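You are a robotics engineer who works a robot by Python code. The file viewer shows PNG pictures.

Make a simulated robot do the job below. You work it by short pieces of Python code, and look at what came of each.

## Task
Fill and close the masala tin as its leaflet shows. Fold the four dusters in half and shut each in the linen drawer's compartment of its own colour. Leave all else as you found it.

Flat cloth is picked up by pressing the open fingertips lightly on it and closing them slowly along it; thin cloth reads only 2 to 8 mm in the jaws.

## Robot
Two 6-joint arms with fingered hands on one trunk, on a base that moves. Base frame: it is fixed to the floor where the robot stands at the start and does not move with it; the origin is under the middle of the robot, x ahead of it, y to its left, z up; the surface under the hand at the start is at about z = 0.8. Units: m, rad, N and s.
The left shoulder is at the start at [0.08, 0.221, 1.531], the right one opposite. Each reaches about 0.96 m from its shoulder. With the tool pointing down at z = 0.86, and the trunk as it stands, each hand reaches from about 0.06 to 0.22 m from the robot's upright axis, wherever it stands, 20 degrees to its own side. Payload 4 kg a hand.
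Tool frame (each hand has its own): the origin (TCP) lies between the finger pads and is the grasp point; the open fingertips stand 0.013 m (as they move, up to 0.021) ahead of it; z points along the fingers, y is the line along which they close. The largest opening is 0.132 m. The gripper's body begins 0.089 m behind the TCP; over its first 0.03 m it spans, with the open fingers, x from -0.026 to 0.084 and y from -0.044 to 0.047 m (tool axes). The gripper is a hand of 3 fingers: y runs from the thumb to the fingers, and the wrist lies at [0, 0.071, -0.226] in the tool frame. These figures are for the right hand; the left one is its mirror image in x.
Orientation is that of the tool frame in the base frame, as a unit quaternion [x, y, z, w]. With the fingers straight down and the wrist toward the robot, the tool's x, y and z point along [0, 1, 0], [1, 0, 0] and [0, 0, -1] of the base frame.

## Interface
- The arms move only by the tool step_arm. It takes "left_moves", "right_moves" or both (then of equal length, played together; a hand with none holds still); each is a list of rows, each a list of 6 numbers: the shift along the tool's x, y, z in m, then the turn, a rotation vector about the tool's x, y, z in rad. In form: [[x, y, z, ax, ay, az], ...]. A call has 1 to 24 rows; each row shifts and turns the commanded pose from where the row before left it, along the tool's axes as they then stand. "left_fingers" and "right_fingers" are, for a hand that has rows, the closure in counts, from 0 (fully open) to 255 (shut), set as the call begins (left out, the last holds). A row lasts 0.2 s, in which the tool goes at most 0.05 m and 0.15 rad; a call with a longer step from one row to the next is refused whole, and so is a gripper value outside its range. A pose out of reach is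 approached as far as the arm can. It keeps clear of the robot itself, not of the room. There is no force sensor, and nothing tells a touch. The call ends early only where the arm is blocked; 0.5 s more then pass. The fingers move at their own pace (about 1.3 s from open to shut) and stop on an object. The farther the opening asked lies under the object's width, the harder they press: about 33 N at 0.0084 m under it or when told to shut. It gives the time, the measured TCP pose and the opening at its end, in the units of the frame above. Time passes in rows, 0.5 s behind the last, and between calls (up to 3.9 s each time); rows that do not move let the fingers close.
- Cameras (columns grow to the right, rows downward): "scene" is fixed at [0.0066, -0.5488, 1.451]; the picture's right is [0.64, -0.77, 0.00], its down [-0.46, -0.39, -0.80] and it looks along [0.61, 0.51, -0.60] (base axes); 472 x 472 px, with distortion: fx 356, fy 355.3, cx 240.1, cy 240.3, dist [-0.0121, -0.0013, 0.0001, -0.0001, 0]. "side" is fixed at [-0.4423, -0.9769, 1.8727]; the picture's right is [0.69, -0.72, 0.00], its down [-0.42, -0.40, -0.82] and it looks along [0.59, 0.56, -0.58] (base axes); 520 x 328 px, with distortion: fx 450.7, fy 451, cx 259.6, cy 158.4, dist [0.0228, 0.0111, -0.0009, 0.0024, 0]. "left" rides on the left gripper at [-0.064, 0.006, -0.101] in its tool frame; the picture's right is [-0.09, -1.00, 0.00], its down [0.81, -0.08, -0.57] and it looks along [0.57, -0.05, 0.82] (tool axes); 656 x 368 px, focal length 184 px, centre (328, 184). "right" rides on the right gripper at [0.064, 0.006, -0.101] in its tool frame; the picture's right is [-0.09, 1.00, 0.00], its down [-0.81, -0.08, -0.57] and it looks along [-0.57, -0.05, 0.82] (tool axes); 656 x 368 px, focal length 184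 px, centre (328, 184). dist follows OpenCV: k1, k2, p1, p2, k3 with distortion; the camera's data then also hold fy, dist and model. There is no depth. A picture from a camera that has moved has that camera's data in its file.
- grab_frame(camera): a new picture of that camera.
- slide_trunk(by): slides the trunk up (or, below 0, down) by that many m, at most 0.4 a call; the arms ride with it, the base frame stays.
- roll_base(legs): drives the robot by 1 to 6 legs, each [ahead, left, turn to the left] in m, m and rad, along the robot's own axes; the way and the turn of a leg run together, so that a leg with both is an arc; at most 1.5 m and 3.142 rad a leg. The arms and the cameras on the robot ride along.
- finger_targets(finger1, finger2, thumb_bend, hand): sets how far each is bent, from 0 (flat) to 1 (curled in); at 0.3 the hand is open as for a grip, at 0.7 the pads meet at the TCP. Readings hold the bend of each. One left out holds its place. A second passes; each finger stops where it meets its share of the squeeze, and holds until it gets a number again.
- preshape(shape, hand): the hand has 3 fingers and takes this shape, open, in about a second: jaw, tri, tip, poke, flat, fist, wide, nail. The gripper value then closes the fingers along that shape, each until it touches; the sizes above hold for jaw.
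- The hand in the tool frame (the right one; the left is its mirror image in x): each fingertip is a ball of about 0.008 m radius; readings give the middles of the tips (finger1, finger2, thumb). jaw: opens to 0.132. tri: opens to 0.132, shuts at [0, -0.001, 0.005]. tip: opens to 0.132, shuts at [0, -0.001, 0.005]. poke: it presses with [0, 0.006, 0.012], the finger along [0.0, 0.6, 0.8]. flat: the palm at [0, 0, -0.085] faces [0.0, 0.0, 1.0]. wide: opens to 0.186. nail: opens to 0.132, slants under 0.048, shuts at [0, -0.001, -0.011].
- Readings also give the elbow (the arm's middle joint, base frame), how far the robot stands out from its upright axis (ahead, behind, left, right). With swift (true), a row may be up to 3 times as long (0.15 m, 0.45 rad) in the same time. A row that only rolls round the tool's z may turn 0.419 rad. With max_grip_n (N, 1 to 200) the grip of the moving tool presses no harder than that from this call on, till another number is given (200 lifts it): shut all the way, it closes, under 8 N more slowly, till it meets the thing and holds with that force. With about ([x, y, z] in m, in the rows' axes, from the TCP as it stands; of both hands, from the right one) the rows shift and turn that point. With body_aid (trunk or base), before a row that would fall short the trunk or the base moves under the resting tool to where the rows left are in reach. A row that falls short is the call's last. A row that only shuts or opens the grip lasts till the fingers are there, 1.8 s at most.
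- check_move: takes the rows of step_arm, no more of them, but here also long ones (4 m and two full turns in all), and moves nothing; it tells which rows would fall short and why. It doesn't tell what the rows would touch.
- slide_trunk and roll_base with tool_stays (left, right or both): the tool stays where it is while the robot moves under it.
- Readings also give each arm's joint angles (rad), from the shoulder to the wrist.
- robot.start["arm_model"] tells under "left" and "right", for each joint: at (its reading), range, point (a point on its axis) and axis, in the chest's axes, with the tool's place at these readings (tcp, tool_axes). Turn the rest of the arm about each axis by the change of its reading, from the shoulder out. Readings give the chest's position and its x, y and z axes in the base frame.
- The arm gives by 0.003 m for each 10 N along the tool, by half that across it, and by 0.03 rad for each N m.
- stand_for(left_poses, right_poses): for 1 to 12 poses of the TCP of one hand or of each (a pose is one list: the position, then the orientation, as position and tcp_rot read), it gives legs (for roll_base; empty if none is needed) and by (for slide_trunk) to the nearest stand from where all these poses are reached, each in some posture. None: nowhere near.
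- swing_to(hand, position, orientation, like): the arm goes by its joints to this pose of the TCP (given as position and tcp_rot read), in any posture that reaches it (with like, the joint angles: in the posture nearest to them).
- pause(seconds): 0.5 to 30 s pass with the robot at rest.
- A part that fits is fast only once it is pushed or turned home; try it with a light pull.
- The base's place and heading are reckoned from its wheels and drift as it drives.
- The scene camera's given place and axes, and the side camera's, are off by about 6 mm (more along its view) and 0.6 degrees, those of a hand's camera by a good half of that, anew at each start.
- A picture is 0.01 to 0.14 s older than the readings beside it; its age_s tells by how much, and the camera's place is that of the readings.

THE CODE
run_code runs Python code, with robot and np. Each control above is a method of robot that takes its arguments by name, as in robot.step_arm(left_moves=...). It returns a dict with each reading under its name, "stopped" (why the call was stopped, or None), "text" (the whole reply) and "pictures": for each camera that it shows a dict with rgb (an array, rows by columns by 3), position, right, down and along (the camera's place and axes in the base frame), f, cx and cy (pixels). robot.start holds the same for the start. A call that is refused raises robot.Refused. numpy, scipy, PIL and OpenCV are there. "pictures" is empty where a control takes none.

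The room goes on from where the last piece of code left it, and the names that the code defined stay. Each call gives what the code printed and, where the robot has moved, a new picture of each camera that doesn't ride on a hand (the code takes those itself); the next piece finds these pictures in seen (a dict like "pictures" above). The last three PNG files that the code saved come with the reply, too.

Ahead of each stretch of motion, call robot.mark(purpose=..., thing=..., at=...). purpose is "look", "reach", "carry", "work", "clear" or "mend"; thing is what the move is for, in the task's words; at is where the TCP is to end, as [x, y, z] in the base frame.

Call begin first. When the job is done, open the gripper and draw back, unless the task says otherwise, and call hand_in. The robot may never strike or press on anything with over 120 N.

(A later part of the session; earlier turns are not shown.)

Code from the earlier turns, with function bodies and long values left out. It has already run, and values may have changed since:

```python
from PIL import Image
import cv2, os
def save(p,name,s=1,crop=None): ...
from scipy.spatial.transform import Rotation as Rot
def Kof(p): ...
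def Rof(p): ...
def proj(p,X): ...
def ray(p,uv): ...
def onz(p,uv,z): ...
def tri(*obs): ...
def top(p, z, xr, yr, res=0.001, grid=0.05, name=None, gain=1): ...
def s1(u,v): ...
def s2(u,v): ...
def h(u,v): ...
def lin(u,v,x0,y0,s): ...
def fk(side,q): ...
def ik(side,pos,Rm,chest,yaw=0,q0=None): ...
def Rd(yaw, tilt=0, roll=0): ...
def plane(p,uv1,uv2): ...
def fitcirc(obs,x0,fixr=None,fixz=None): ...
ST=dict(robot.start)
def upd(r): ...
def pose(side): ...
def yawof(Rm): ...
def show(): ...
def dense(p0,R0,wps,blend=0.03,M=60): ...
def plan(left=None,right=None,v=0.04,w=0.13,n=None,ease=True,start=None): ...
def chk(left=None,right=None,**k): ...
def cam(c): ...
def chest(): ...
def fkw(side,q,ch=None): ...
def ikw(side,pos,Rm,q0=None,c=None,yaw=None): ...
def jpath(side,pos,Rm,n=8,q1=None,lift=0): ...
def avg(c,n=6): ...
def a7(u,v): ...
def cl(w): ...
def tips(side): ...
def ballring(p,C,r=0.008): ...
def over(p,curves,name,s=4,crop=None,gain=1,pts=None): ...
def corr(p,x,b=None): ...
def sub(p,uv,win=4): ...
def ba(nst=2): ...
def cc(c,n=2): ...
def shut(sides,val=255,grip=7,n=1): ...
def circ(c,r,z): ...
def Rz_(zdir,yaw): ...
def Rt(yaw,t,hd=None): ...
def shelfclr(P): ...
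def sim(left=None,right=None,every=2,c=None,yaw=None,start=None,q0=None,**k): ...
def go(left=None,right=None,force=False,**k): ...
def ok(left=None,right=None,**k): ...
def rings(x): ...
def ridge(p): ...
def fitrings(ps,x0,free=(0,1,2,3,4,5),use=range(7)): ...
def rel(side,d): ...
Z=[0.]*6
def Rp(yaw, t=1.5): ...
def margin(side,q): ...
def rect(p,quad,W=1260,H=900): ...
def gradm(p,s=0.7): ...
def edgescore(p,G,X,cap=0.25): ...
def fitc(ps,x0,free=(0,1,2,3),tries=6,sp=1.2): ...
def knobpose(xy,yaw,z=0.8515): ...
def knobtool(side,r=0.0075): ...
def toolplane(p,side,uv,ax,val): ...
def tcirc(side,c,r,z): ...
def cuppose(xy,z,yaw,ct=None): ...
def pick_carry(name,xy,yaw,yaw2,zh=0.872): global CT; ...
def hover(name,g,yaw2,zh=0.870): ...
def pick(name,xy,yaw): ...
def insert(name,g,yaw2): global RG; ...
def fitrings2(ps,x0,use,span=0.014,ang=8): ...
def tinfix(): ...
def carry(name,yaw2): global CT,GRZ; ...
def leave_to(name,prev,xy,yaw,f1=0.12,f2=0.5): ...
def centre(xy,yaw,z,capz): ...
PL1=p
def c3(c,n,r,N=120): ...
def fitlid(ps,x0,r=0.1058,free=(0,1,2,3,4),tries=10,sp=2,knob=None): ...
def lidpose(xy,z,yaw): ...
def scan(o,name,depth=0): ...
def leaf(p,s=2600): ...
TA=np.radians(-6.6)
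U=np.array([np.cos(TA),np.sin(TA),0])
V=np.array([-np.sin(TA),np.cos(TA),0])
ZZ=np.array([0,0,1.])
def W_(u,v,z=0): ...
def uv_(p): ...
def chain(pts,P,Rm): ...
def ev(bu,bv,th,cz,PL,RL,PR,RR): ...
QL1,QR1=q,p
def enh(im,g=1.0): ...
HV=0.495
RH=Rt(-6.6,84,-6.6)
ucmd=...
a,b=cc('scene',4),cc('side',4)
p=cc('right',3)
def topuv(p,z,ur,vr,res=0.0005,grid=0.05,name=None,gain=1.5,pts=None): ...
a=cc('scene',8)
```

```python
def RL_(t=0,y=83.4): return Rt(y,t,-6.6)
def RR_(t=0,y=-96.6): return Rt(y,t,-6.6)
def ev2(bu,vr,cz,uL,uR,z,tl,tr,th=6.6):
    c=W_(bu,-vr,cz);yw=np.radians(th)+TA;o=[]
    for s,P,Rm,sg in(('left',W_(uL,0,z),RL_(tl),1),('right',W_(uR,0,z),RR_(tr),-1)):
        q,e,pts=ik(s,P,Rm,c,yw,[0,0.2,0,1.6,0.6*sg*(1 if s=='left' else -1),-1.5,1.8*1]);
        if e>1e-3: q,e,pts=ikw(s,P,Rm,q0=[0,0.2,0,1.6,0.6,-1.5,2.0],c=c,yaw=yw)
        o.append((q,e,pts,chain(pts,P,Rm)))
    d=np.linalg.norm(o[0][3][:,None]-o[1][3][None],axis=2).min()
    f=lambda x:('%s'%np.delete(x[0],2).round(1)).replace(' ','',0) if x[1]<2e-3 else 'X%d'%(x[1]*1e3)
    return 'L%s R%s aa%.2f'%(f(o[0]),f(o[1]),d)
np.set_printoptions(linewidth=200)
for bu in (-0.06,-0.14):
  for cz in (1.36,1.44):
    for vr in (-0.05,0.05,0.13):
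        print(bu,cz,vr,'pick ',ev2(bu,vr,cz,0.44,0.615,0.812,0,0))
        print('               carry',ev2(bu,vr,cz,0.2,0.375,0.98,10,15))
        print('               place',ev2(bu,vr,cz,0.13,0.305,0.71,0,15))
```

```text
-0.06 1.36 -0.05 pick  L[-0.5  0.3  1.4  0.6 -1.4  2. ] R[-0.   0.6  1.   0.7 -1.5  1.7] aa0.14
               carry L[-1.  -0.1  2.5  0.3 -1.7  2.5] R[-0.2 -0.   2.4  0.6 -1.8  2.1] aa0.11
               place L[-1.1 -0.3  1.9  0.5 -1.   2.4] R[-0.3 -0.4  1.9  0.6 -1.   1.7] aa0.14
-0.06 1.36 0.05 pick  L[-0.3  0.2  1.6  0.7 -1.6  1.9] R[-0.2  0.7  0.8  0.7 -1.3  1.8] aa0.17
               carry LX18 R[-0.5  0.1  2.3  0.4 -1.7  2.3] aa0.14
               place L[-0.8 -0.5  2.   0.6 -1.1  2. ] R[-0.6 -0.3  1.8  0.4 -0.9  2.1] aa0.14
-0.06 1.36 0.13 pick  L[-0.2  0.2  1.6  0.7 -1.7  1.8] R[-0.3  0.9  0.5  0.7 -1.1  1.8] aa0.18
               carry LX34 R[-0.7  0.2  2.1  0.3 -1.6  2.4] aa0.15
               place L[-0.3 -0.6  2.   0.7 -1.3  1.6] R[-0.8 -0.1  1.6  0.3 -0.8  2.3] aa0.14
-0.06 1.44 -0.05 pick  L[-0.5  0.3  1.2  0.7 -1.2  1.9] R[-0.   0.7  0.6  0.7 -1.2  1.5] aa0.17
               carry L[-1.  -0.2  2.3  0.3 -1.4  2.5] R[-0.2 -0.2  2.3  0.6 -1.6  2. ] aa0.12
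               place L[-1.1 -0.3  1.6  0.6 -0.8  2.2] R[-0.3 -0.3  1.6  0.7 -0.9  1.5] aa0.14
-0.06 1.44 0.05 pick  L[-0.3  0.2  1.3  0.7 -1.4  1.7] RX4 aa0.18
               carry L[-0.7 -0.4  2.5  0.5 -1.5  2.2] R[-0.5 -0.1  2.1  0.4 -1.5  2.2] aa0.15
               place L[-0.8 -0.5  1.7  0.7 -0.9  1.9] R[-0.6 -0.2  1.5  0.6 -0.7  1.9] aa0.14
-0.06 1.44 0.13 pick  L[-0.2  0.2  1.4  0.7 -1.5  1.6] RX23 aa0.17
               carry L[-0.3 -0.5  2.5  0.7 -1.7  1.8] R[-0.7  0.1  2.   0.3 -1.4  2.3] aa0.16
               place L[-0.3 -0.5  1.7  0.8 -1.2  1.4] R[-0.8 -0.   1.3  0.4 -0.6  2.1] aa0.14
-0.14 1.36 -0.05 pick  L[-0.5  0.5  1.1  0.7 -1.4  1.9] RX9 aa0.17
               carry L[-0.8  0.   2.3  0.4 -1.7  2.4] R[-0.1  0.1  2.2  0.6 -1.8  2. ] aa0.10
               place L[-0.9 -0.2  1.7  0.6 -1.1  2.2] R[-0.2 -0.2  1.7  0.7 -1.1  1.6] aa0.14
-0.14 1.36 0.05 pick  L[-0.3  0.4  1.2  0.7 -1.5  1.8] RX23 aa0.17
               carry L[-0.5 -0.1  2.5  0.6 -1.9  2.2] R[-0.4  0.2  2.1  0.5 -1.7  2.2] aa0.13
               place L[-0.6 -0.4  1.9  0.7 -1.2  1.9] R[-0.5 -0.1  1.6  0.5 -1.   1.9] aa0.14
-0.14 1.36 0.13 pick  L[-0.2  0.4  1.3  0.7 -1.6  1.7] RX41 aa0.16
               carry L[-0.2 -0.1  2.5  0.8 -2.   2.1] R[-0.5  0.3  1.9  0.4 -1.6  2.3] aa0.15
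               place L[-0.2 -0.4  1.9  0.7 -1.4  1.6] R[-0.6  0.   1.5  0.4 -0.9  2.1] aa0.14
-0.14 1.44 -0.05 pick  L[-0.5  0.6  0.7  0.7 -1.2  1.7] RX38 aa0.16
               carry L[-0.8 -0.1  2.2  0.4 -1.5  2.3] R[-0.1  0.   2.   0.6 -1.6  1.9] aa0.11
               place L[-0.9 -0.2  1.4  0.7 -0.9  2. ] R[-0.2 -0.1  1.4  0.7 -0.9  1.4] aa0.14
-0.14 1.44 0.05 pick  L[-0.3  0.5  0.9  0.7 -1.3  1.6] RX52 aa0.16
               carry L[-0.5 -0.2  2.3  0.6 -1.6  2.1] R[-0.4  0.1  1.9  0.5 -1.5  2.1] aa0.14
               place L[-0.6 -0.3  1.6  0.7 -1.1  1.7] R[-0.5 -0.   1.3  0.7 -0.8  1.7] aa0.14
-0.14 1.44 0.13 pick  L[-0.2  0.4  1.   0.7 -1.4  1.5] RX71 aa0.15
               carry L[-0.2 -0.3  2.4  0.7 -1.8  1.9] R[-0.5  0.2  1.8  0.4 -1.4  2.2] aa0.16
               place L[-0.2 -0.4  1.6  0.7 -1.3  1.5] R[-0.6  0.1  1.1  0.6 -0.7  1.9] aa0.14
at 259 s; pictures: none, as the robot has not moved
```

```python
def jp(side,p0,R0,q0,pos,Rm,q1,n=12,straight=0.0,off=None,tw=None):
    a=fkw(side,q0);b=fkw(side,q1);out=[]
    for t in np.linspace(0,1,n+1)[1:]:
        tt=np.full(7,t) if tw is None else np.array(tw(t))
        p,Rr,pts=fkw(side,q0+(q1-q0)*tt)
        p=p+(1-t)*(p0-a[0])+t*(np.array(pos)-b[0])
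        p=p*(1-straight)+straight*(p0*(1-t)+t*np.array(pos))
        if off is not None: p=p+np.array(off)*np.sin(np.pi*t)
        Rr=Rr@Rot.from_rotvec((1-t)*Rot.from_matrix(a[1].T@R0).as_rotvec()+t*Rot.from_matrix(b[1].T@Rm).as_rotvec()).as_matrix()
        out.append((p,Rr))
    return out
bu,bv=uv_(ST['robot x, y, heading'][:2]);print(bu,bv)
DU,DV=-0.055-bu,-0.41-bv
HLp,HRp=W_(0.445-DU,-0.388-DV,0.93),W_(0.612-DU,-0.368-DV,0.93)
HLR,HRR=Rd(95),Rd(-91)
E1=(W_(0.008,HV,0.724),Rt(-6.6,73,-6.6));E2=(W_(-0.004,HV,0.756),Rt(-6.6,58,-6.6));E3=(W_(0.03,HV-0.01,0.85),Rt(-2,38,-6.6))
qE,e,_=ikw('left',*E3);print(qE.round(2),e)
qL,e,_=ikw('left',HLp,HLR,q0=[-0.4,0.2,0,1.6,0.6,-1.5,2.0]);print(qL.round(2),e)
qR,e,_=ikw('right',HRp,HRR,q0=[-0.1,0.6,0,1.0,0.7,-1.5,1.7]);print(qR.round(2),e)
WLs=jp('left',E3[0],E3[1],qE,HLp,HLR,qL,12,straight=0.5,off=[0,0,0.03])
pr,Rr=pose('right');WRs=jp('right',pr,Rr,np.array(ST['right_joint angles']),HRp,HRR,qR,15,straight=0.3)
for w in WLs: print('L',uv_(w[0]).round(3),w[1][:,2].round(2))
for w in WRs: print('R',uv_(w[0]).round(3),w[1][:,2].round(2))
WL=[E1,E2,E3]+WLs
sim(WL,WRs,every=4,w=0.145,v=0.045)
```

```text
-0.11688628282937388 -0.035570309055891244
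[ 1.4  -0.22  0.    2.01 -0.03 -1.85 -1.47] 8.899644187638646e-13
[-0.43  0.25  0.    1.73  0.6  -1.59  2.22] 5.298463699813459e-11
[-0.18  0.64  0.    1.12  0.68 -1.59  1.85] 5.352537481736582e-12
L [0.073 0.478 0.865] [ 0.65  0.04 -0.76]
L [0.117 0.465 0.881] [ 0.68  0.14 -0.72]
L [0.162 0.446 0.896] [ 0.69  0.22 -0.69]
L [0.205 0.419 0.909] [ 0.69  0.28 -0.66]
L [0.246 0.386 0.919] [ 0.68  0.32 -0.66]
L [0.284 0.345 0.926] [ 0.65  0.34 -0.68]
L [0.318 0.297 0.93 ] [ 0.6   0.33 -0.73]
L [0.346 0.243 0.931] [ 0.53  0.3  -0.79]
L [0.367 0.184 0.931] [ 0.44  0.24 -0.86]
L [0.381 0.12  0.929] [ 0.32  0.17 -0.93]
L [0.386 0.054 0.929] [ 0.18  0.08 -0.98]
L [ 0.383 -0.014  0.93 ] [ 0. -0. -1.]
R [0.448 0.062 0.955] [ 0.02  0.22 -0.98]
R [0.462 0.078 0.955] [ 0.1   0.37 -0.92]
R [0.479 0.089 0.958] [ 0.21  0.49 -0.85]
R [0.498 0.096 0.962] [ 0.33  0.56 -0.76]
R [0.517 0.098 0.966] [ 0.45  0.57 -0.69]
R [0.536 0.094 0.969] [ 0.56  0.54 -0.62]
R [0.554 0.086 0.97 ] [ 0.66  0.47 -0.59]
R [0.568 0.074 0.968] [ 0.72  0.36 -0.59]
R [0.579 0.061 0.964] [ 0.75  0.24 -0.62]
R [0.585 0.046 0.957] [ 0.73  0.13 -0.68]
R [0.586 0.032 0.949] [ 0.65  0.02 -0.76]
R [0.582 0.02  0.941] [ 0.54 -0.05 -0.84]
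R [0.574 0.012 0.934] [ 0.38 -0.08 -0.92]
R [0.563 0.007 0.93 ] [ 0.2  -0.06 -0.98]
R [0.55  0.006 0.93 ] [ 0.  0. -1.]
l 0 [0.091 0.487 0.72 ] q [ 1.82  0.05  0.94  0.73 -1.38 -2.23] e 0.000 wr [-0.13  0.51  0.81] el [-0.06  0.25  1.03] shelf 0.702
l 4 [0.056 0.492 0.748] q [ 1.76 -0.12  1.47  0.36 -1.48 -1.94] e 0.000 wr [-0.11  0.51  0.92] el [-0.04  0.19  1.03] shelf 0.701
l 8 [0.106 0.473 0.857] q [ 1.34 -0.25  2.06 -0.01 -1.85 -1.33] e 0.000 wr [0.02 0.48 1.08] el [-0.06  0.15  1.03] shelf 0.702
l 12 [0.189 0.438 0.887] q [ 1.03 -0.34  2.19  0.1  -1.81 -0.72] e 0.000 wr [0.08 0.42 1.1 ] el [-0.09  0.12  1.04] shelf 0.634
l 16 [0.266 0.378 0.913] q [ 0.64 -0.36  2.25  0.19 -1.77 -0.03] e 0.000 wr [0.15 0.34 1.11] el [-0.12  0.14  1.04] shelf 0.559
l 20 [0.33  0.295 0.927] q [ 0.25 -0.28  2.24  0.26 -1.73  0.66] e 0.000 wr [0.21 0.27 1.13] el [-0.11  0.18  1.04] shelf 0.485
l 24 [0.374 0.191 0.931] q [-0.05 -0.13  2.14  0.34 -1.7   1.25] e 0.000 wr [0.27 0.19 1.14] el [-0.05  0.2   1.03] shelf 0.416
l 28 [0.392 0.072 0.929] q [-0.27  0.06  1.98  0.45 -1.65  1.76] e 0.000 wr [0.32 0.1  1.15] el [0.01 0.19 1.03] shelf 0.354
l 32 [ 0.381 -0.045  0.93 ] q [-0.42  0.23  1.76  0.58 -1.6   2.18] e 0.000 wr [0.37 0.02 1.16] el [0.07 0.15 1.05] shelf 0.304
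l 33 [ 0.379 -0.058  0.93 ] q [-0.43  0.25  1.73  0.6  -1.59  2.22] e 0.000 wr [0.37 0.01 1.16] el [0.07 0.15 1.05] shelf 0.300
r 0 [ 0.437 -0.007  0.958] q [-0.55  0.4   1.61 -0.59 -1.7  -2.15] e 0.000 wr [0.39 0.03 1.19] el [ 0.11 -0.14  1.08] shelf 0.272
r 4 [0.464 0.021 0.955] q [-0.48  0.4   1.6  -0.44 -1.7  -1.71] e 0.000 wr [0.41 0.   1.18] el [ 0.12 -0.16  1.08] shelf 0.256
r 8 [0.496 0.036 0.96 ] q [-0.43  0.39  1.58 -0.29 -1.69 -1.26] e 0.000 wr [ 0.42 -0.02  1.18] el [ 0.12 -0.16  1.07] shelf 0.246
r 12 [0.533 0.035 0.968] q [-0.39  0.39  1.55 -0.12 -1.68 -0.73] e 0.000 wr [ 0.43 -0.04  1.17] el [ 0.13 -0.17  1.07] shelf 0.239
r 16 [0.565 0.017 0.969] q [-0.35  0.41  1.51  0.04 -1.68 -0.2 ] e 0.000 wr [ 0.44 -0.06  1.16] el [ 0.13 -0.18  1.08] shelf 0.231
r 20 [ 0.583 -0.011  0.962] q [-0.32  0.44  1.45  0.2  -1.67  0.33] e 0.000 wr [ 0.46 -0.07  1.16] el [ 0.14 -0.18  1.08] shelf 0.218
r 24 [ 0.585 -0.037  0.948] q [-0.28  0.49  1.37  0.35 -1.65  0.85] e 0.000 wr [ 0.49 -0.08  1.16] el [ 0.16 -0.18  1.09] shelf 0.199
r 28 [ 0.571 -0.054  0.934] q [-0.24  0.56  1.26  0.51 -1.63  1.36] e 0.000 wr [ 0.51 -0.1   1.16] el [ 0.18 -0.18  1.11] shelf 0.178
r 32 [ 0.55  -0.057  0.93 ] q [-0.19  0.63  1.13  0.66 -1.59  1.81] e 0.000 wr [ 0.54 -0.12  1.16] el [ 0.21 -0.19  1.13] shelf 0.162
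r 33 [ 0.547 -0.057  0.93 ] q [-0.18  0.64  1.12  0.68 -1.59  1.85] e 0.000 wr [ 0.55 -0.13  1.16] el [ 0.21 -0.19  1.13] shelf 0.161
arm-arm [0.42 0.42 0.41 0.4  0.39 0.37 0.36 0.36 0.36 0.36 0.36 0.36 0.37 0.37 0.38 0.39 0.4  0.41 0.41 0.41 0.38 0.35 0.33 0.3  0.28 0.26 0.24 0.22 0.2  0.19 0.17 0.15 0.14 0.13]
at 259 s; pictures: none, as the robot has not moved
```

```python
print(ok(WL,WRs,w=0.145,v=0.045))
robot.mark(purpose='clear',thing='linen drawer handle',at=E3[0].tolist())
upd(robot.step_arm(left_moves=[Z],left_fingers=cl(0.046)));print(ST['left_width'])
robot.mark(purpose='reach',thing='yellow duster',at=W_(0.45,-0.39,0.812).tolist())
go(WL,WRs,rf=cl(0.046),w=0.145,v=0.045);show()
a,b=cc('scene',3),cc('side',3)
over(b,[],'b.png',3,(0,0,360,300),1.5)
```

```text
every row is in reach
0.0457
left 33 rows; at [ 0.3799 -0.055   0.9287] err mm [ 0.9  2.5 -1.3] deg 0.2 w 0.0457
right 33 rows; at [ 0.5461 -0.0564  0.93  ] err mm [-1.1  0.4 -0. ] deg 0.2 w 0.0469
left [ 0.3799 -0.055   0.9287] yaw 95.2 z [-0.     0.002 -1.   ] w 0.0457 q [-0.43  0.24  0.    1.75  0.59 -1.6   2.22] elb [0.0706, 0.1462, 1.0506]
right [ 0.5461 -0.0564  0.93  ] yaw -91.0 z [ 0.002  0.002 -1.   ] w 0.0469 q [-0.18  0.62  0.    1.16  0.68 -1.59  1.86] elb [0.2055, -0.1925, 1.123]
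t 269.2 base [-0.1202, -0.0219, 0.007] chest [-0.1174, -0.0215, 1.406] stopped None
at 269 s; pictures: scene, side, b.png
```

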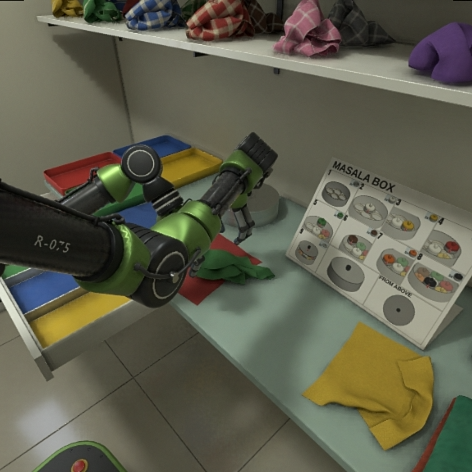

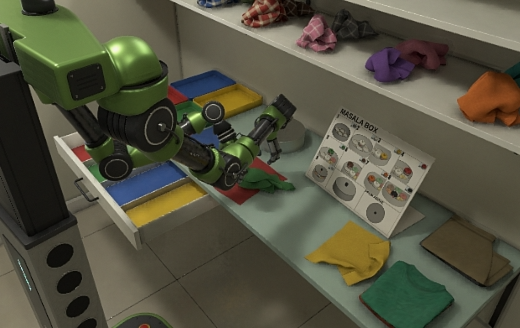

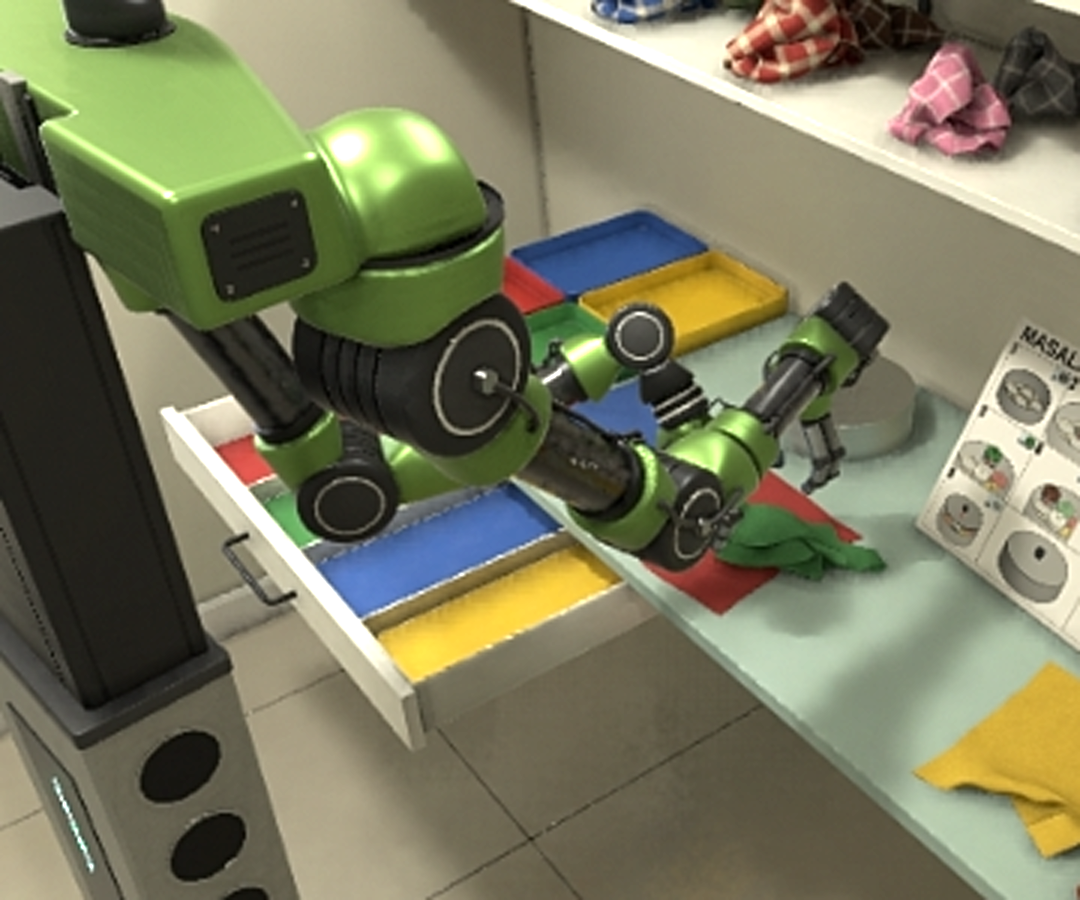

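```python
GL0,GR0=cc('left',4),cc('right',4)
def rollto(u,v,hd=0.0):
    x,y,t=ST['robot x, y, heading'];d=W_(u,v)[:2]-[x,y];c,s=np.cos(t),np.sin(t)
    dt=hd-t if abs(hd-t)>0.02 else 0.0
    r=upd(robot.roll_base(legs=[[float(c*d[0]+s*d[1]),float(-s*d[0]+c*d[1]),float(dt)]]))
    print('base uv',uv_(ST['robot x, y, heading'][:2]),ST['robot x, y, heading'][2],r['stopped'],'t',ST['time'])
def showuv():
    for s in('left','right'):
        p,Rm=pose(s);print(s,'uv',uv_(p),'yaw %.1f'%yawof(Rm),'z',Rm[:,2].round(2),'w',ST[s+'_width'],'q',np.delete(ST[s+'_joint angles'],2).round(2))
robot.mark(purpose='reach',thing='yellow duster',at=W_(0.45,-0.39,0.812).tolist())
rollto(-0.055,-0.41);showuv()
q,p=cc('left',4),cc('right',4);YL1,YR1=q,p
topuv(q,0.803,(0.34,0.72),(-0.60,-0.24),0.0004,name='a.png',gain=1.4)
topuv(p,0.803,(0.34,0.72),(-0.60,-0.24),0.0004,name='b.png',gain=1.4)
Image.fromarray(np.vstack([over(q,[],None,1.7,None,1.3),over(p,[],None,1.7,None,1.3)])).save('c.png')
```

```text
base uv [-0.0586 -0.4119] 0.019 None t 272.1
left uv [ 0.447  -0.3851  0.9288] yaw 95.4 z [ 0.  0. -1.] w 0.0457 q [-0.43  0.24  1.75  0.59 -1.6   2.22]
right uv [ 0.6135 -0.365   0.9296] yaw -90.7 z [ 0. -0. -1.] w 0.0469 q [-0.18  0.62  1.16  0.68 -1.59  1.86]
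at 272 s; pictures: scene, side, a.png, b.png, c.png
```

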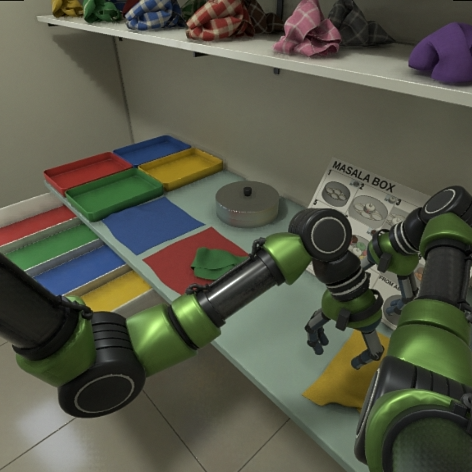

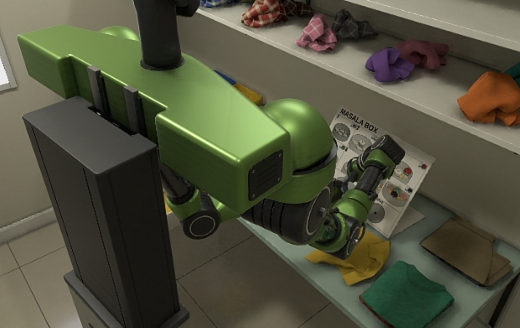

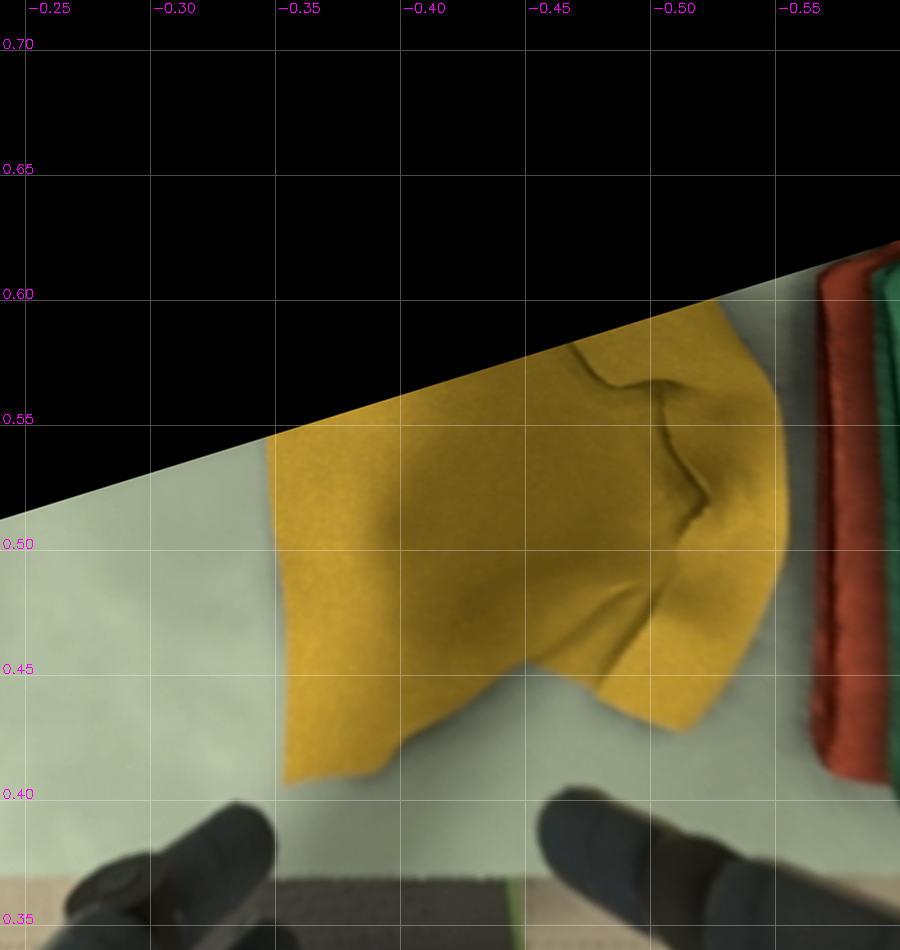

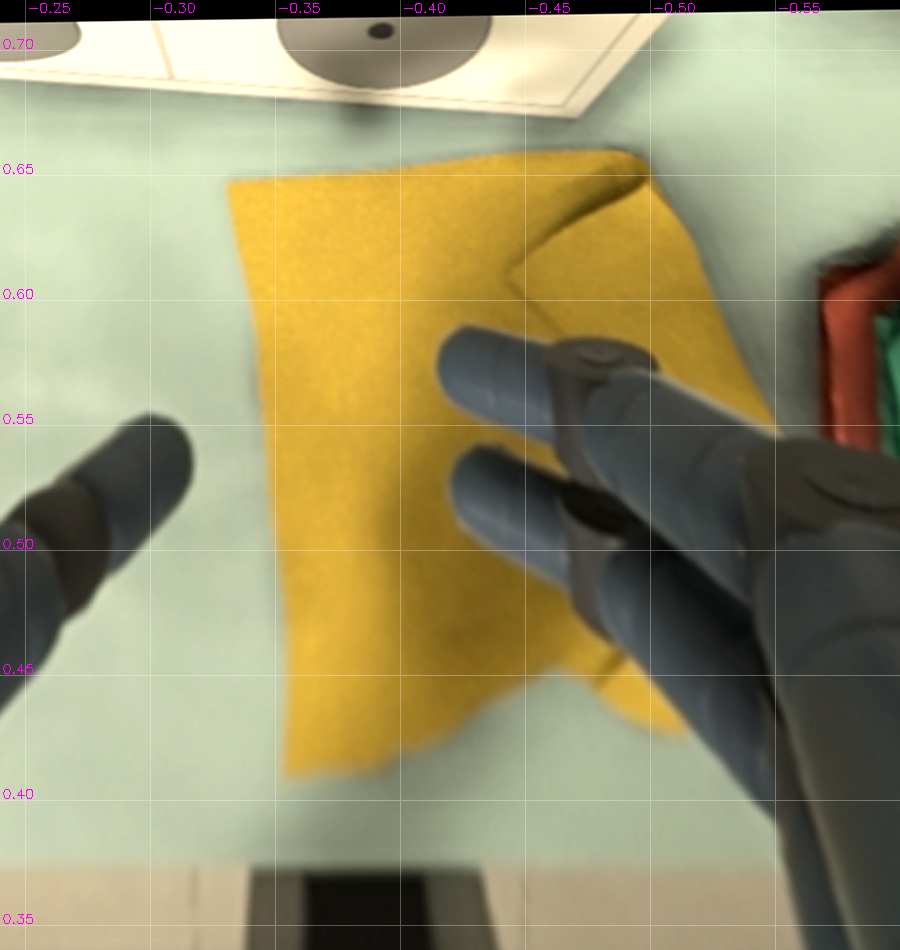

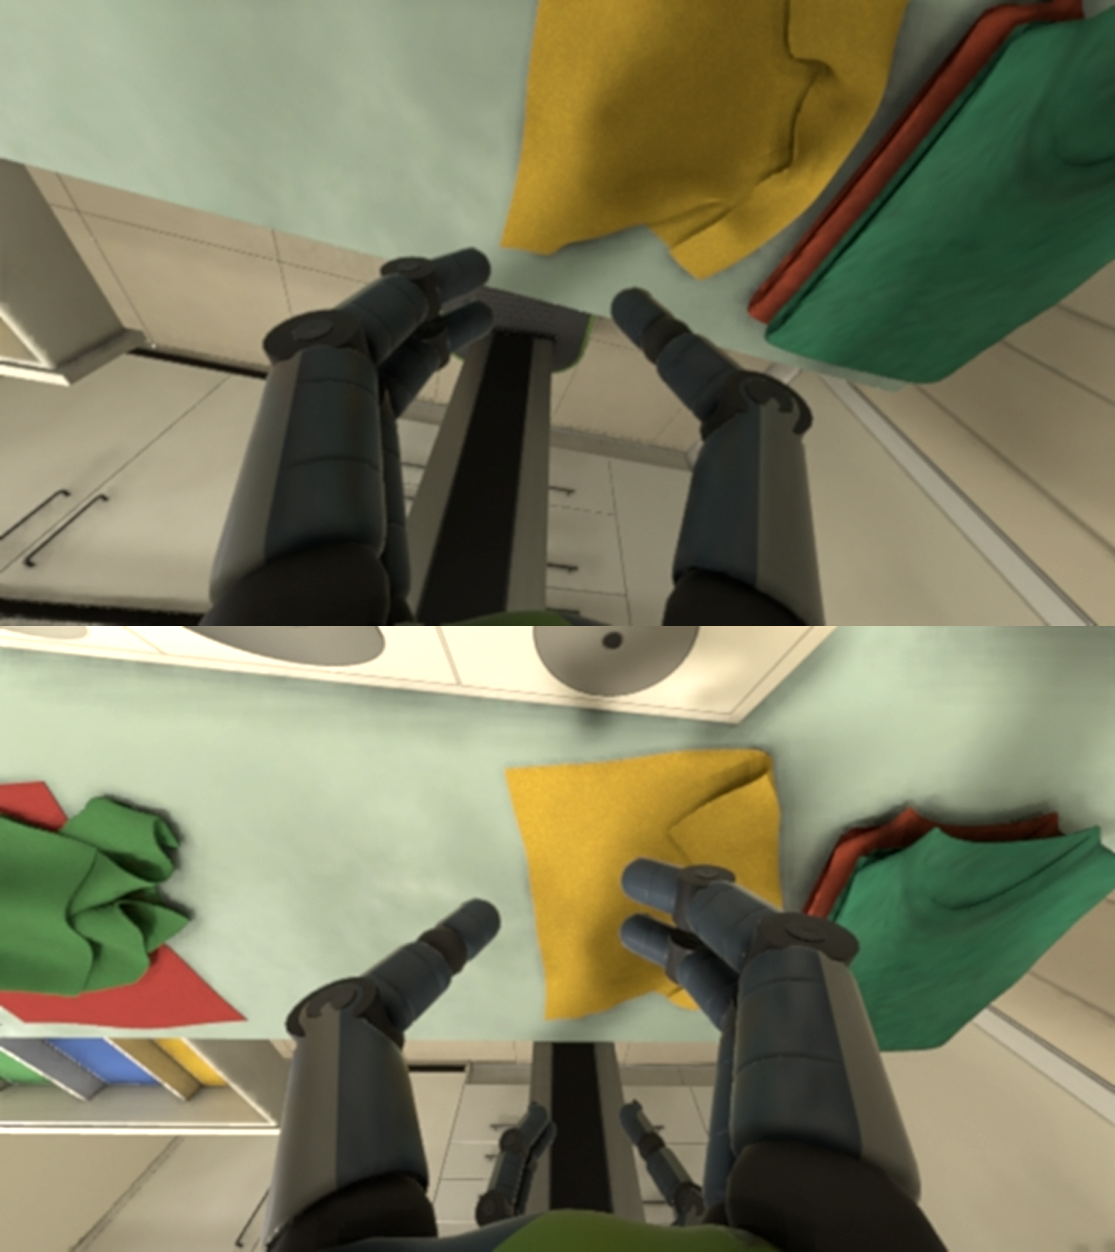

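```python
PZ=0.8118
gl,gr=W_(0.449,-0.394,PZ),W_(0.612,-0.3775,PZ);RLp,RRp=Rp(99,2.5),Rp(-91,2.5)
robot.mark(purpose='reach',thing='yellow duster',at=gl.tolist())
go([(gl+[0,0,0.045],RLp),(gl+[0,0,0.014],RLp)],[(gr+[0,0,0.045],RRp),(gr+[0,0,0.014],RRp)],v=0.04,quiet=True)
go([(gl,RLp)],[(gr,RRp)],n=3);showuv()
def tipsuv(s):
    p,Rm=pose(s);return np.array([uv_(p+Rm@np.array(t)) for t in ST[s+'_fingertips']])
print(tipsuv('left'),'\n',tipsuv('right'))
def two(name='a.png',s=1.7,crop=None,gain=1.4,n=3):
    q,p=cc('left',n),cc('right',n);Image.fromarray(np.vstack([over(q,[],None,s,crop,gain),over(p,[],None,s,crop,gain)])).save(name);return q,p
q,p=two('a.png',3.2,(160,40,500,250))
```

```text
left 3 rows; at [ 0.4005 -0.4441  0.8164] err mm [-0.2 -1.1  4.6] deg 0.7 w 0.0457
right 3 rows; at [ 0.5642 -0.4426  0.8146] err mm [-0.4  2.7  2.8] deg 0.5 w 0.0464
left uv [ 0.4489 -0.3951  0.8164] yaw 98.8 z [-0.    0.03 -1.  ] w 0.0457 q [-0.47  0.21  1.46  0.55 -1.29  2.13]
right uv [ 0.6113 -0.3748  0.8146] yaw -91.0 z [ 0.   -0.04 -1.  ] w 0.0464 q [-0.18  0.65  0.78  0.67 -1.32  1.65]
[[ 0.4522 -0.3618  0.8129]
 [ 0.4287 -0.3678  0.8121]
 [ 0.4568 -0.4256  0.8109]] 
 [[ 0.626  -0.4046  0.8111]
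 [ 0.6025 -0.4069  0.8109]
 [ 0.6077 -0.3439  0.8106]]
at 275 s; pictures: scene, side, a.png
```

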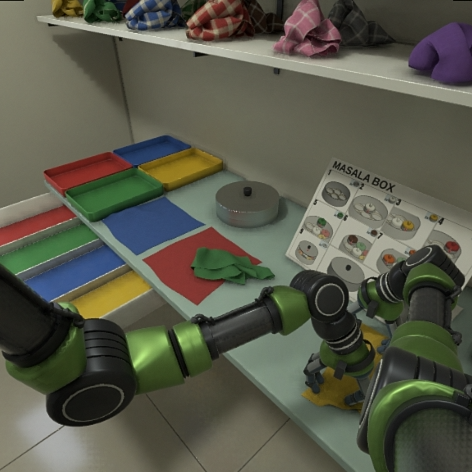

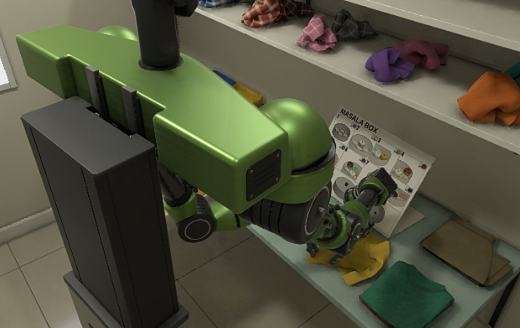

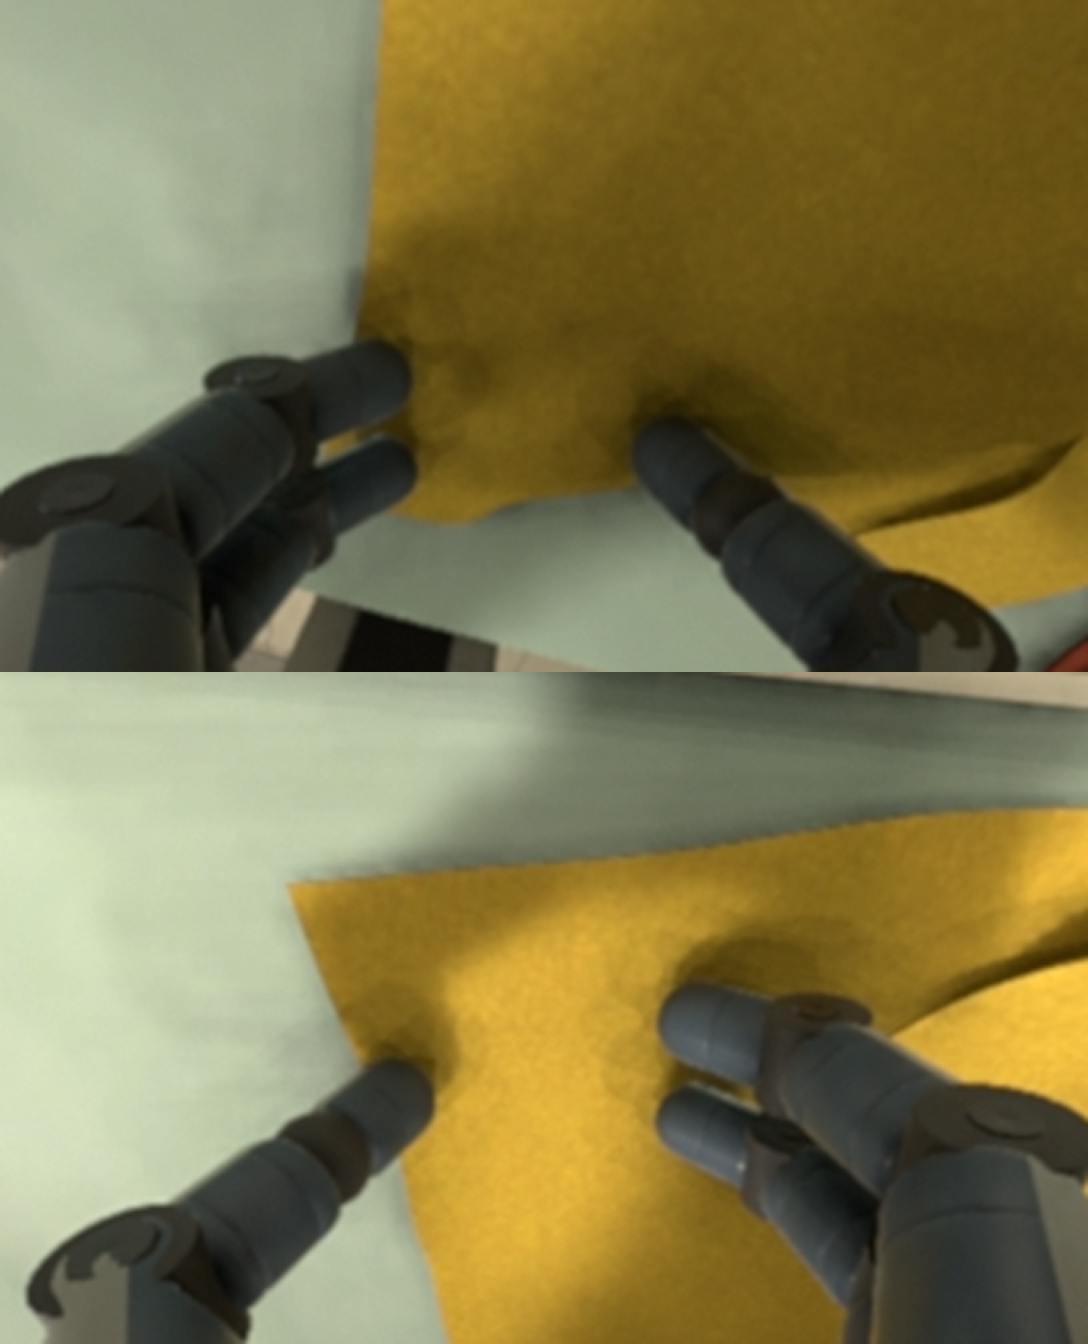

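```python
def pinch(sides=('left','right'),steps=(205,255)):
    for val in steps:
        a={}
        for s in sides: a[s+'_moves']=[Z];a[s+'_fingers']=val
        upd(robot.step_arm(max_grip_n=200,**a))
        print(val,'t',ST['time'],[(s,ST[s+'_width'],round(pose(s)[0][2],4)) for s in sides])
    for s in sides: print(s,ST[s+'_fingertips'])
pinch()
q,p=two('a.png',3.2,(160,40,500,250))
```

```text
205 t 276.4 [('left', 0.0153, np.float64(0.8128)), ('right', 0.024, np.float64(0.8152))]
255 t 278.4 [('left', 0.0051, np.float64(0.8159)), ('right', 0.0011, np.float64(0.8122))]
left [[-0.0121, 0.0021, 0.005], [0.0126, 0.0085, 0.005], [-0.0004, -0.0142, 0.0032]]
right [[0.0116, -0.0047, 0.0005], [-0.012, -0.0051, 0.0024], [0.0001, -0.0058, 0.0]]
at 279 s; pictures: scene, side, a.png
```

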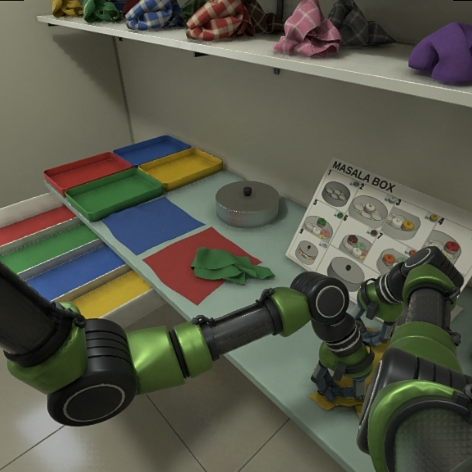

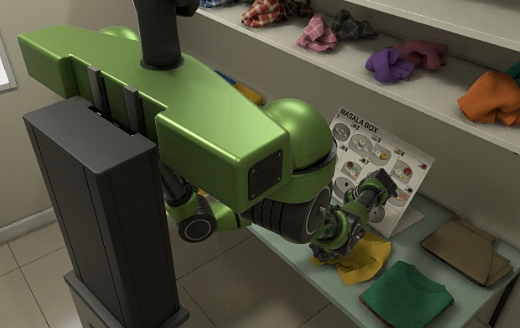

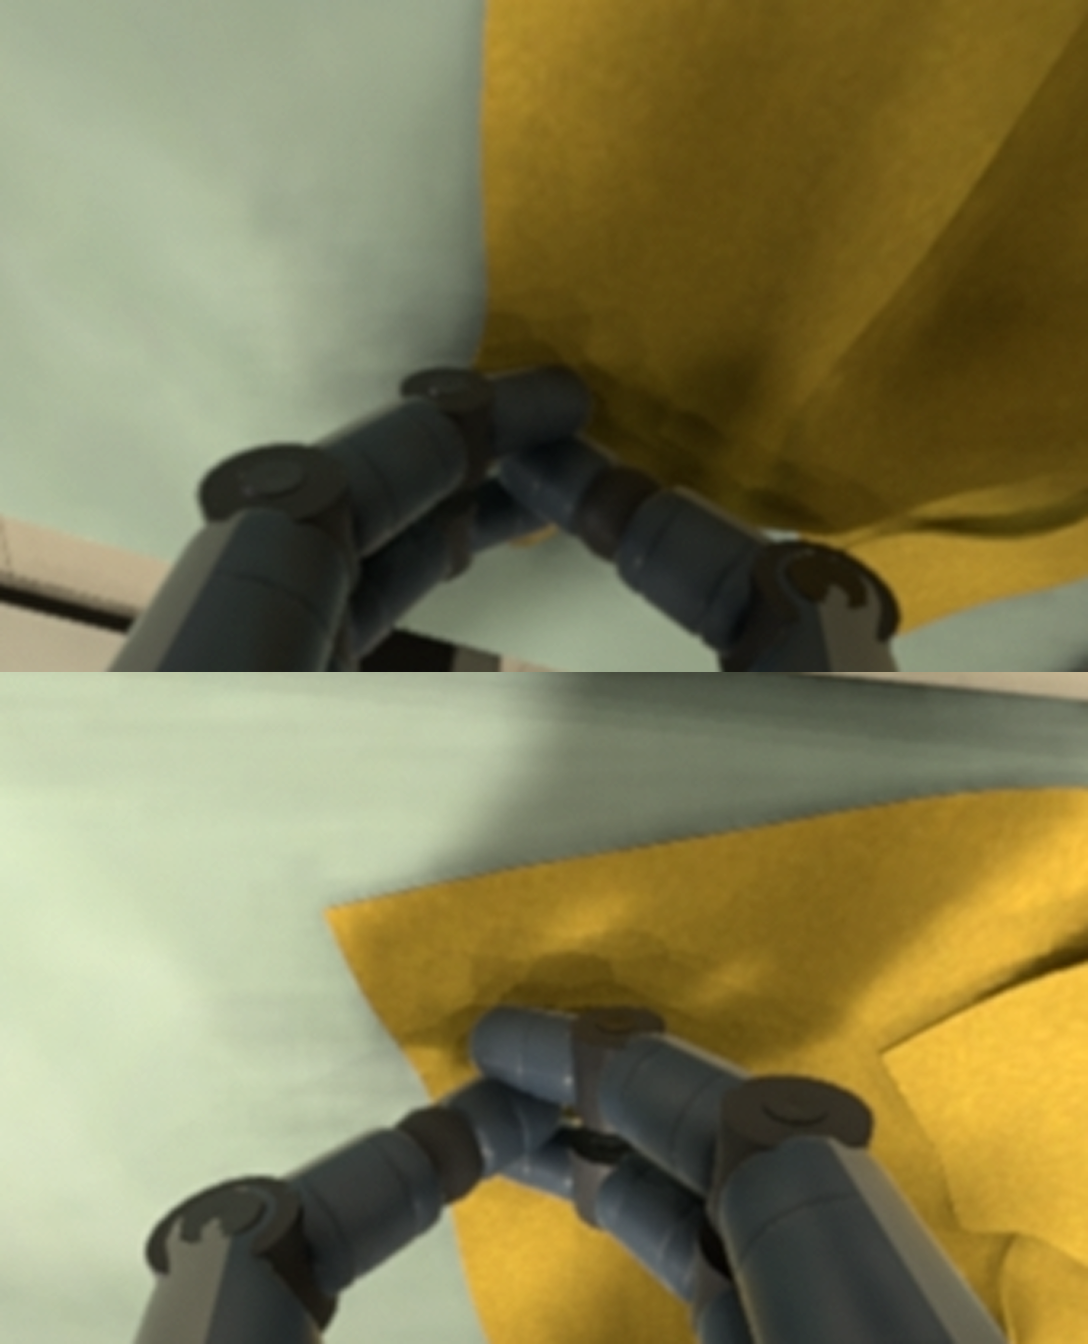

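```python
YL2,YR2=q,p
topuv(p,0.803,(0.34,0.70),(-0.58,-0.28),0.0004,name='a.png',gain=1.4)
topuv(q,0.803,(0.36,0.56),(-0.56,-0.30),0.00025,name='b.png',gain=2.0)
Image.fromarray(np.hstack([enh(over(cc('scene',4),[],None,8,(290,320,380,430),1.7)),enh(over(cc('side',4),[],None,8,(300,200,395,310),1.7))])).save('c.png')
print([k for k in ST if 'bend' in k],ST['left_bend'],ST['right_bend'])
```

```text
['left_bend', 'right_bend'] [0.72, 0.7, 0.66] [0.75, 0.75, 0.68]
at 279 s; pictures: a.png, b.png, c.png
```

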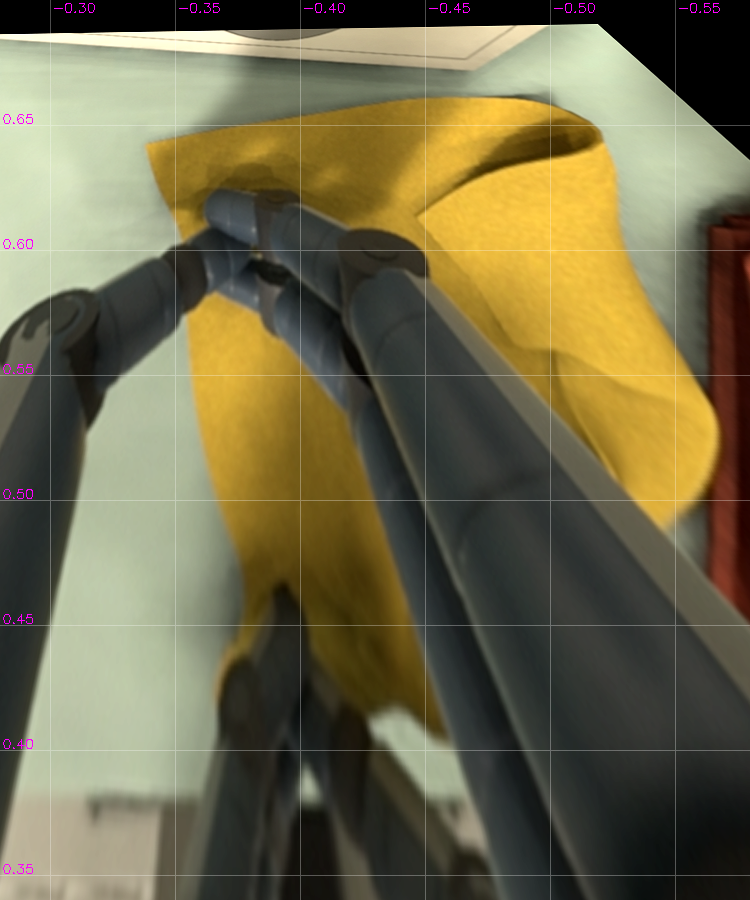

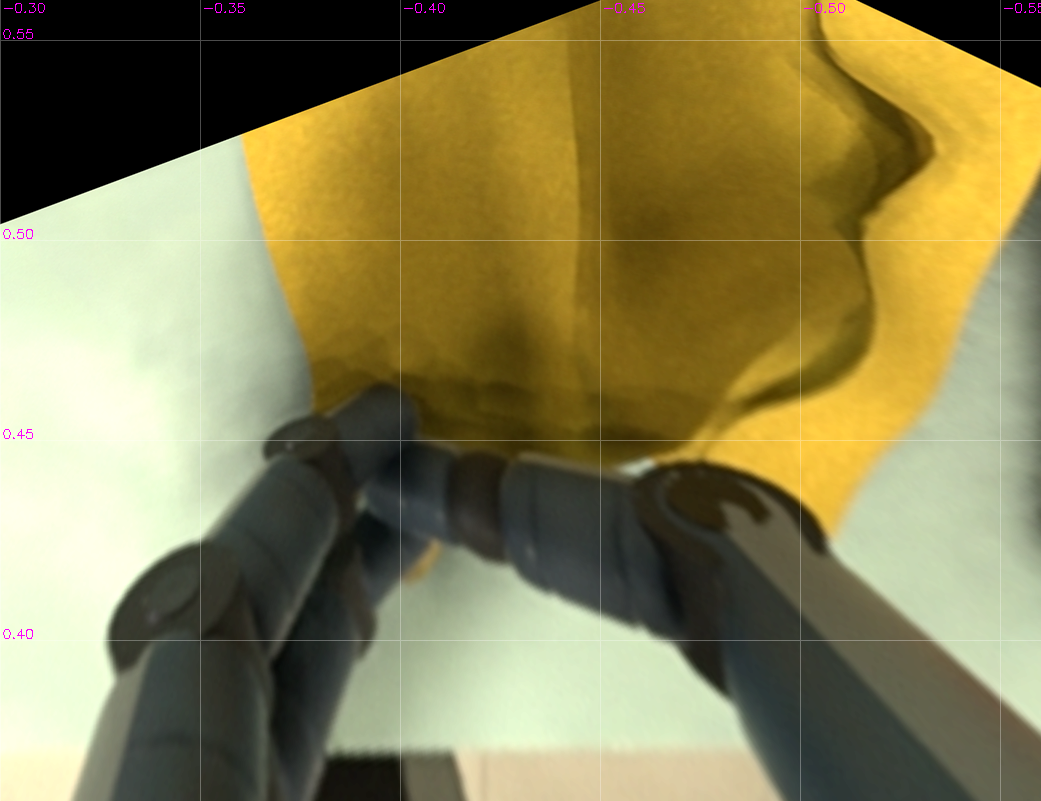

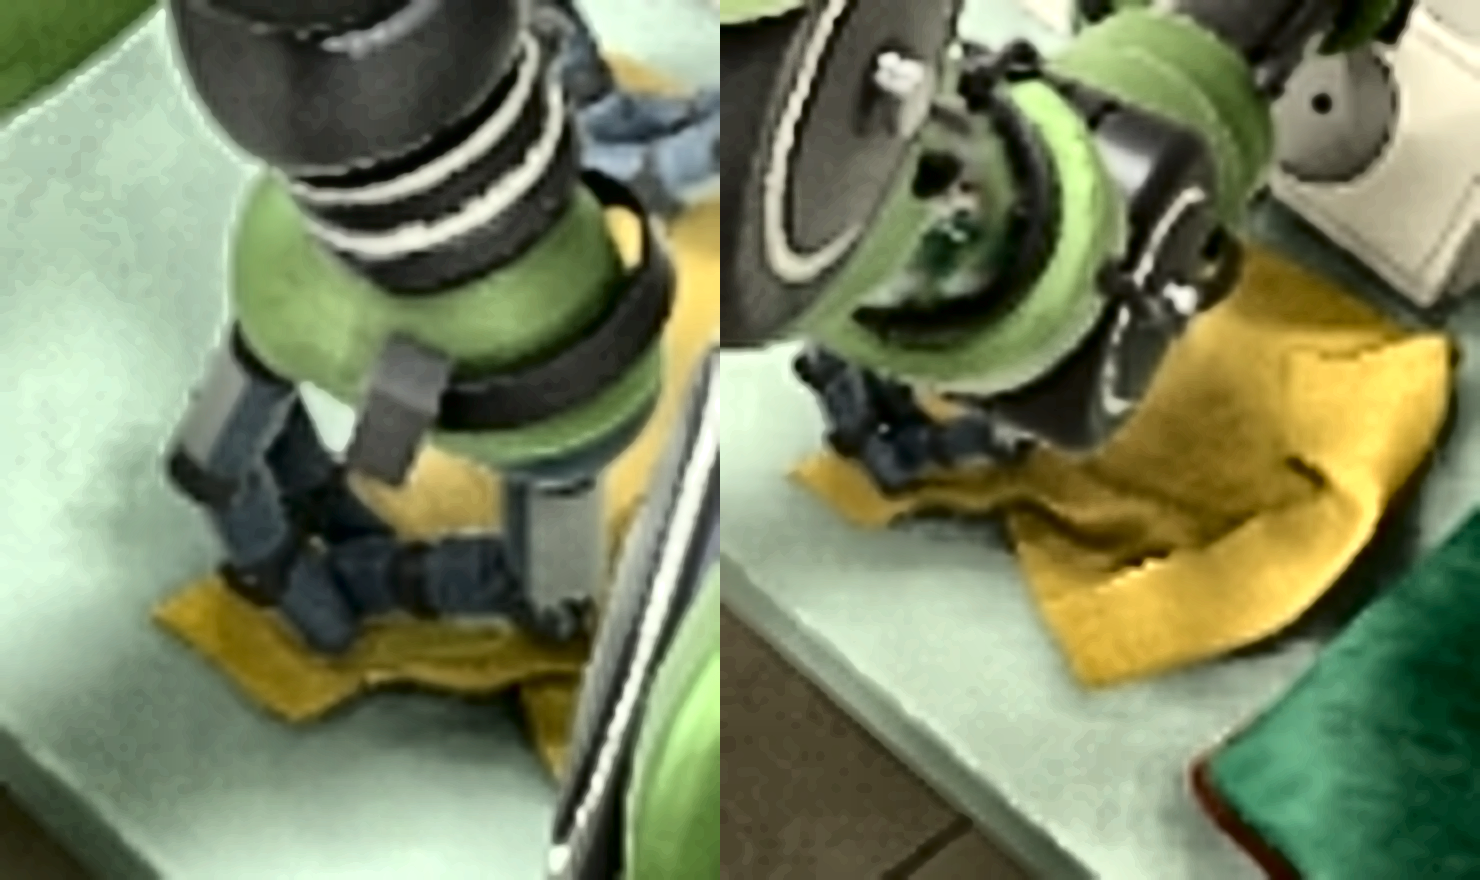

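```python
PZ=0.8128
gl,gr=W_(0.464,-0.4255,PZ),W_(0.612,-0.398,PZ);RLp,RRp=Rp(96,2.0),Rp(-89,2.0)
robot.mark(purpose='mend',thing='yellow duster',at=gl.tolist())
upd(robot.step_arm(left_moves=[rel('left',[0,0,0.012])],right_moves=[rel('right',[0,0,0.012])]))
go([(gl+[0,0,0.018],RLp)],[(gr+[0,0,0.018],RRp)],lf=cl(0.066),rf=cl(0.066),n=4);showuv()
q,p=cc('left',3),cc('right',3)
print(tipsuv('left'),'\n',tipsuv('right'))
pts=np.vstack([tipsuv('left'),tipsuv('right')])[:,:2]
topuv(p,0.803,(0.34,0.70),(-0.58,-0.28),0.0004,name='a.png',gain=1.4,pts=pts)
topuv(q,0.803,(0.36,0.56),(-0.56,-0.30),0.00025,name='b.png',gain=2.0,pts=pts)
```

```text
left 4 rows; at [ 0.4128 -0.4776  0.832 ] err mm [ 0.8 -1.6  1.2] deg 0.4 w 0.0661
right 4 rows; at [ 0.5627 -0.4654  0.8313] err mm [0.5 0.3 0.5] deg 0.3 w 0.0659
left uv [ 0.465 -0.427  0.832] yaw 96.0 z [-0.    0.04 -1.  ] w 0.0661 q [-0.52  0.29  1.4   0.54 -1.31  2.14]
right uv [ 0.6125 -0.3976  0.8313] yaw -88.7 z [ 0.   -0.04 -1.  ] w 0.0659 q [-0.14  0.62  0.89  0.66 -1.43  1.64]
[[ 0.4678 -0.3842  0.8271]
 [ 0.4443 -0.3893  0.8289]
 [ 0.4739 -0.4675  0.8266]] 
 [[ 0.6302 -0.4372  0.8282]
 [ 0.6062 -0.4393  0.828 ]
 [ 0.6074 -0.3562  0.8255]]
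at 282 s; pictures: scene, side, a.png, b.png
```

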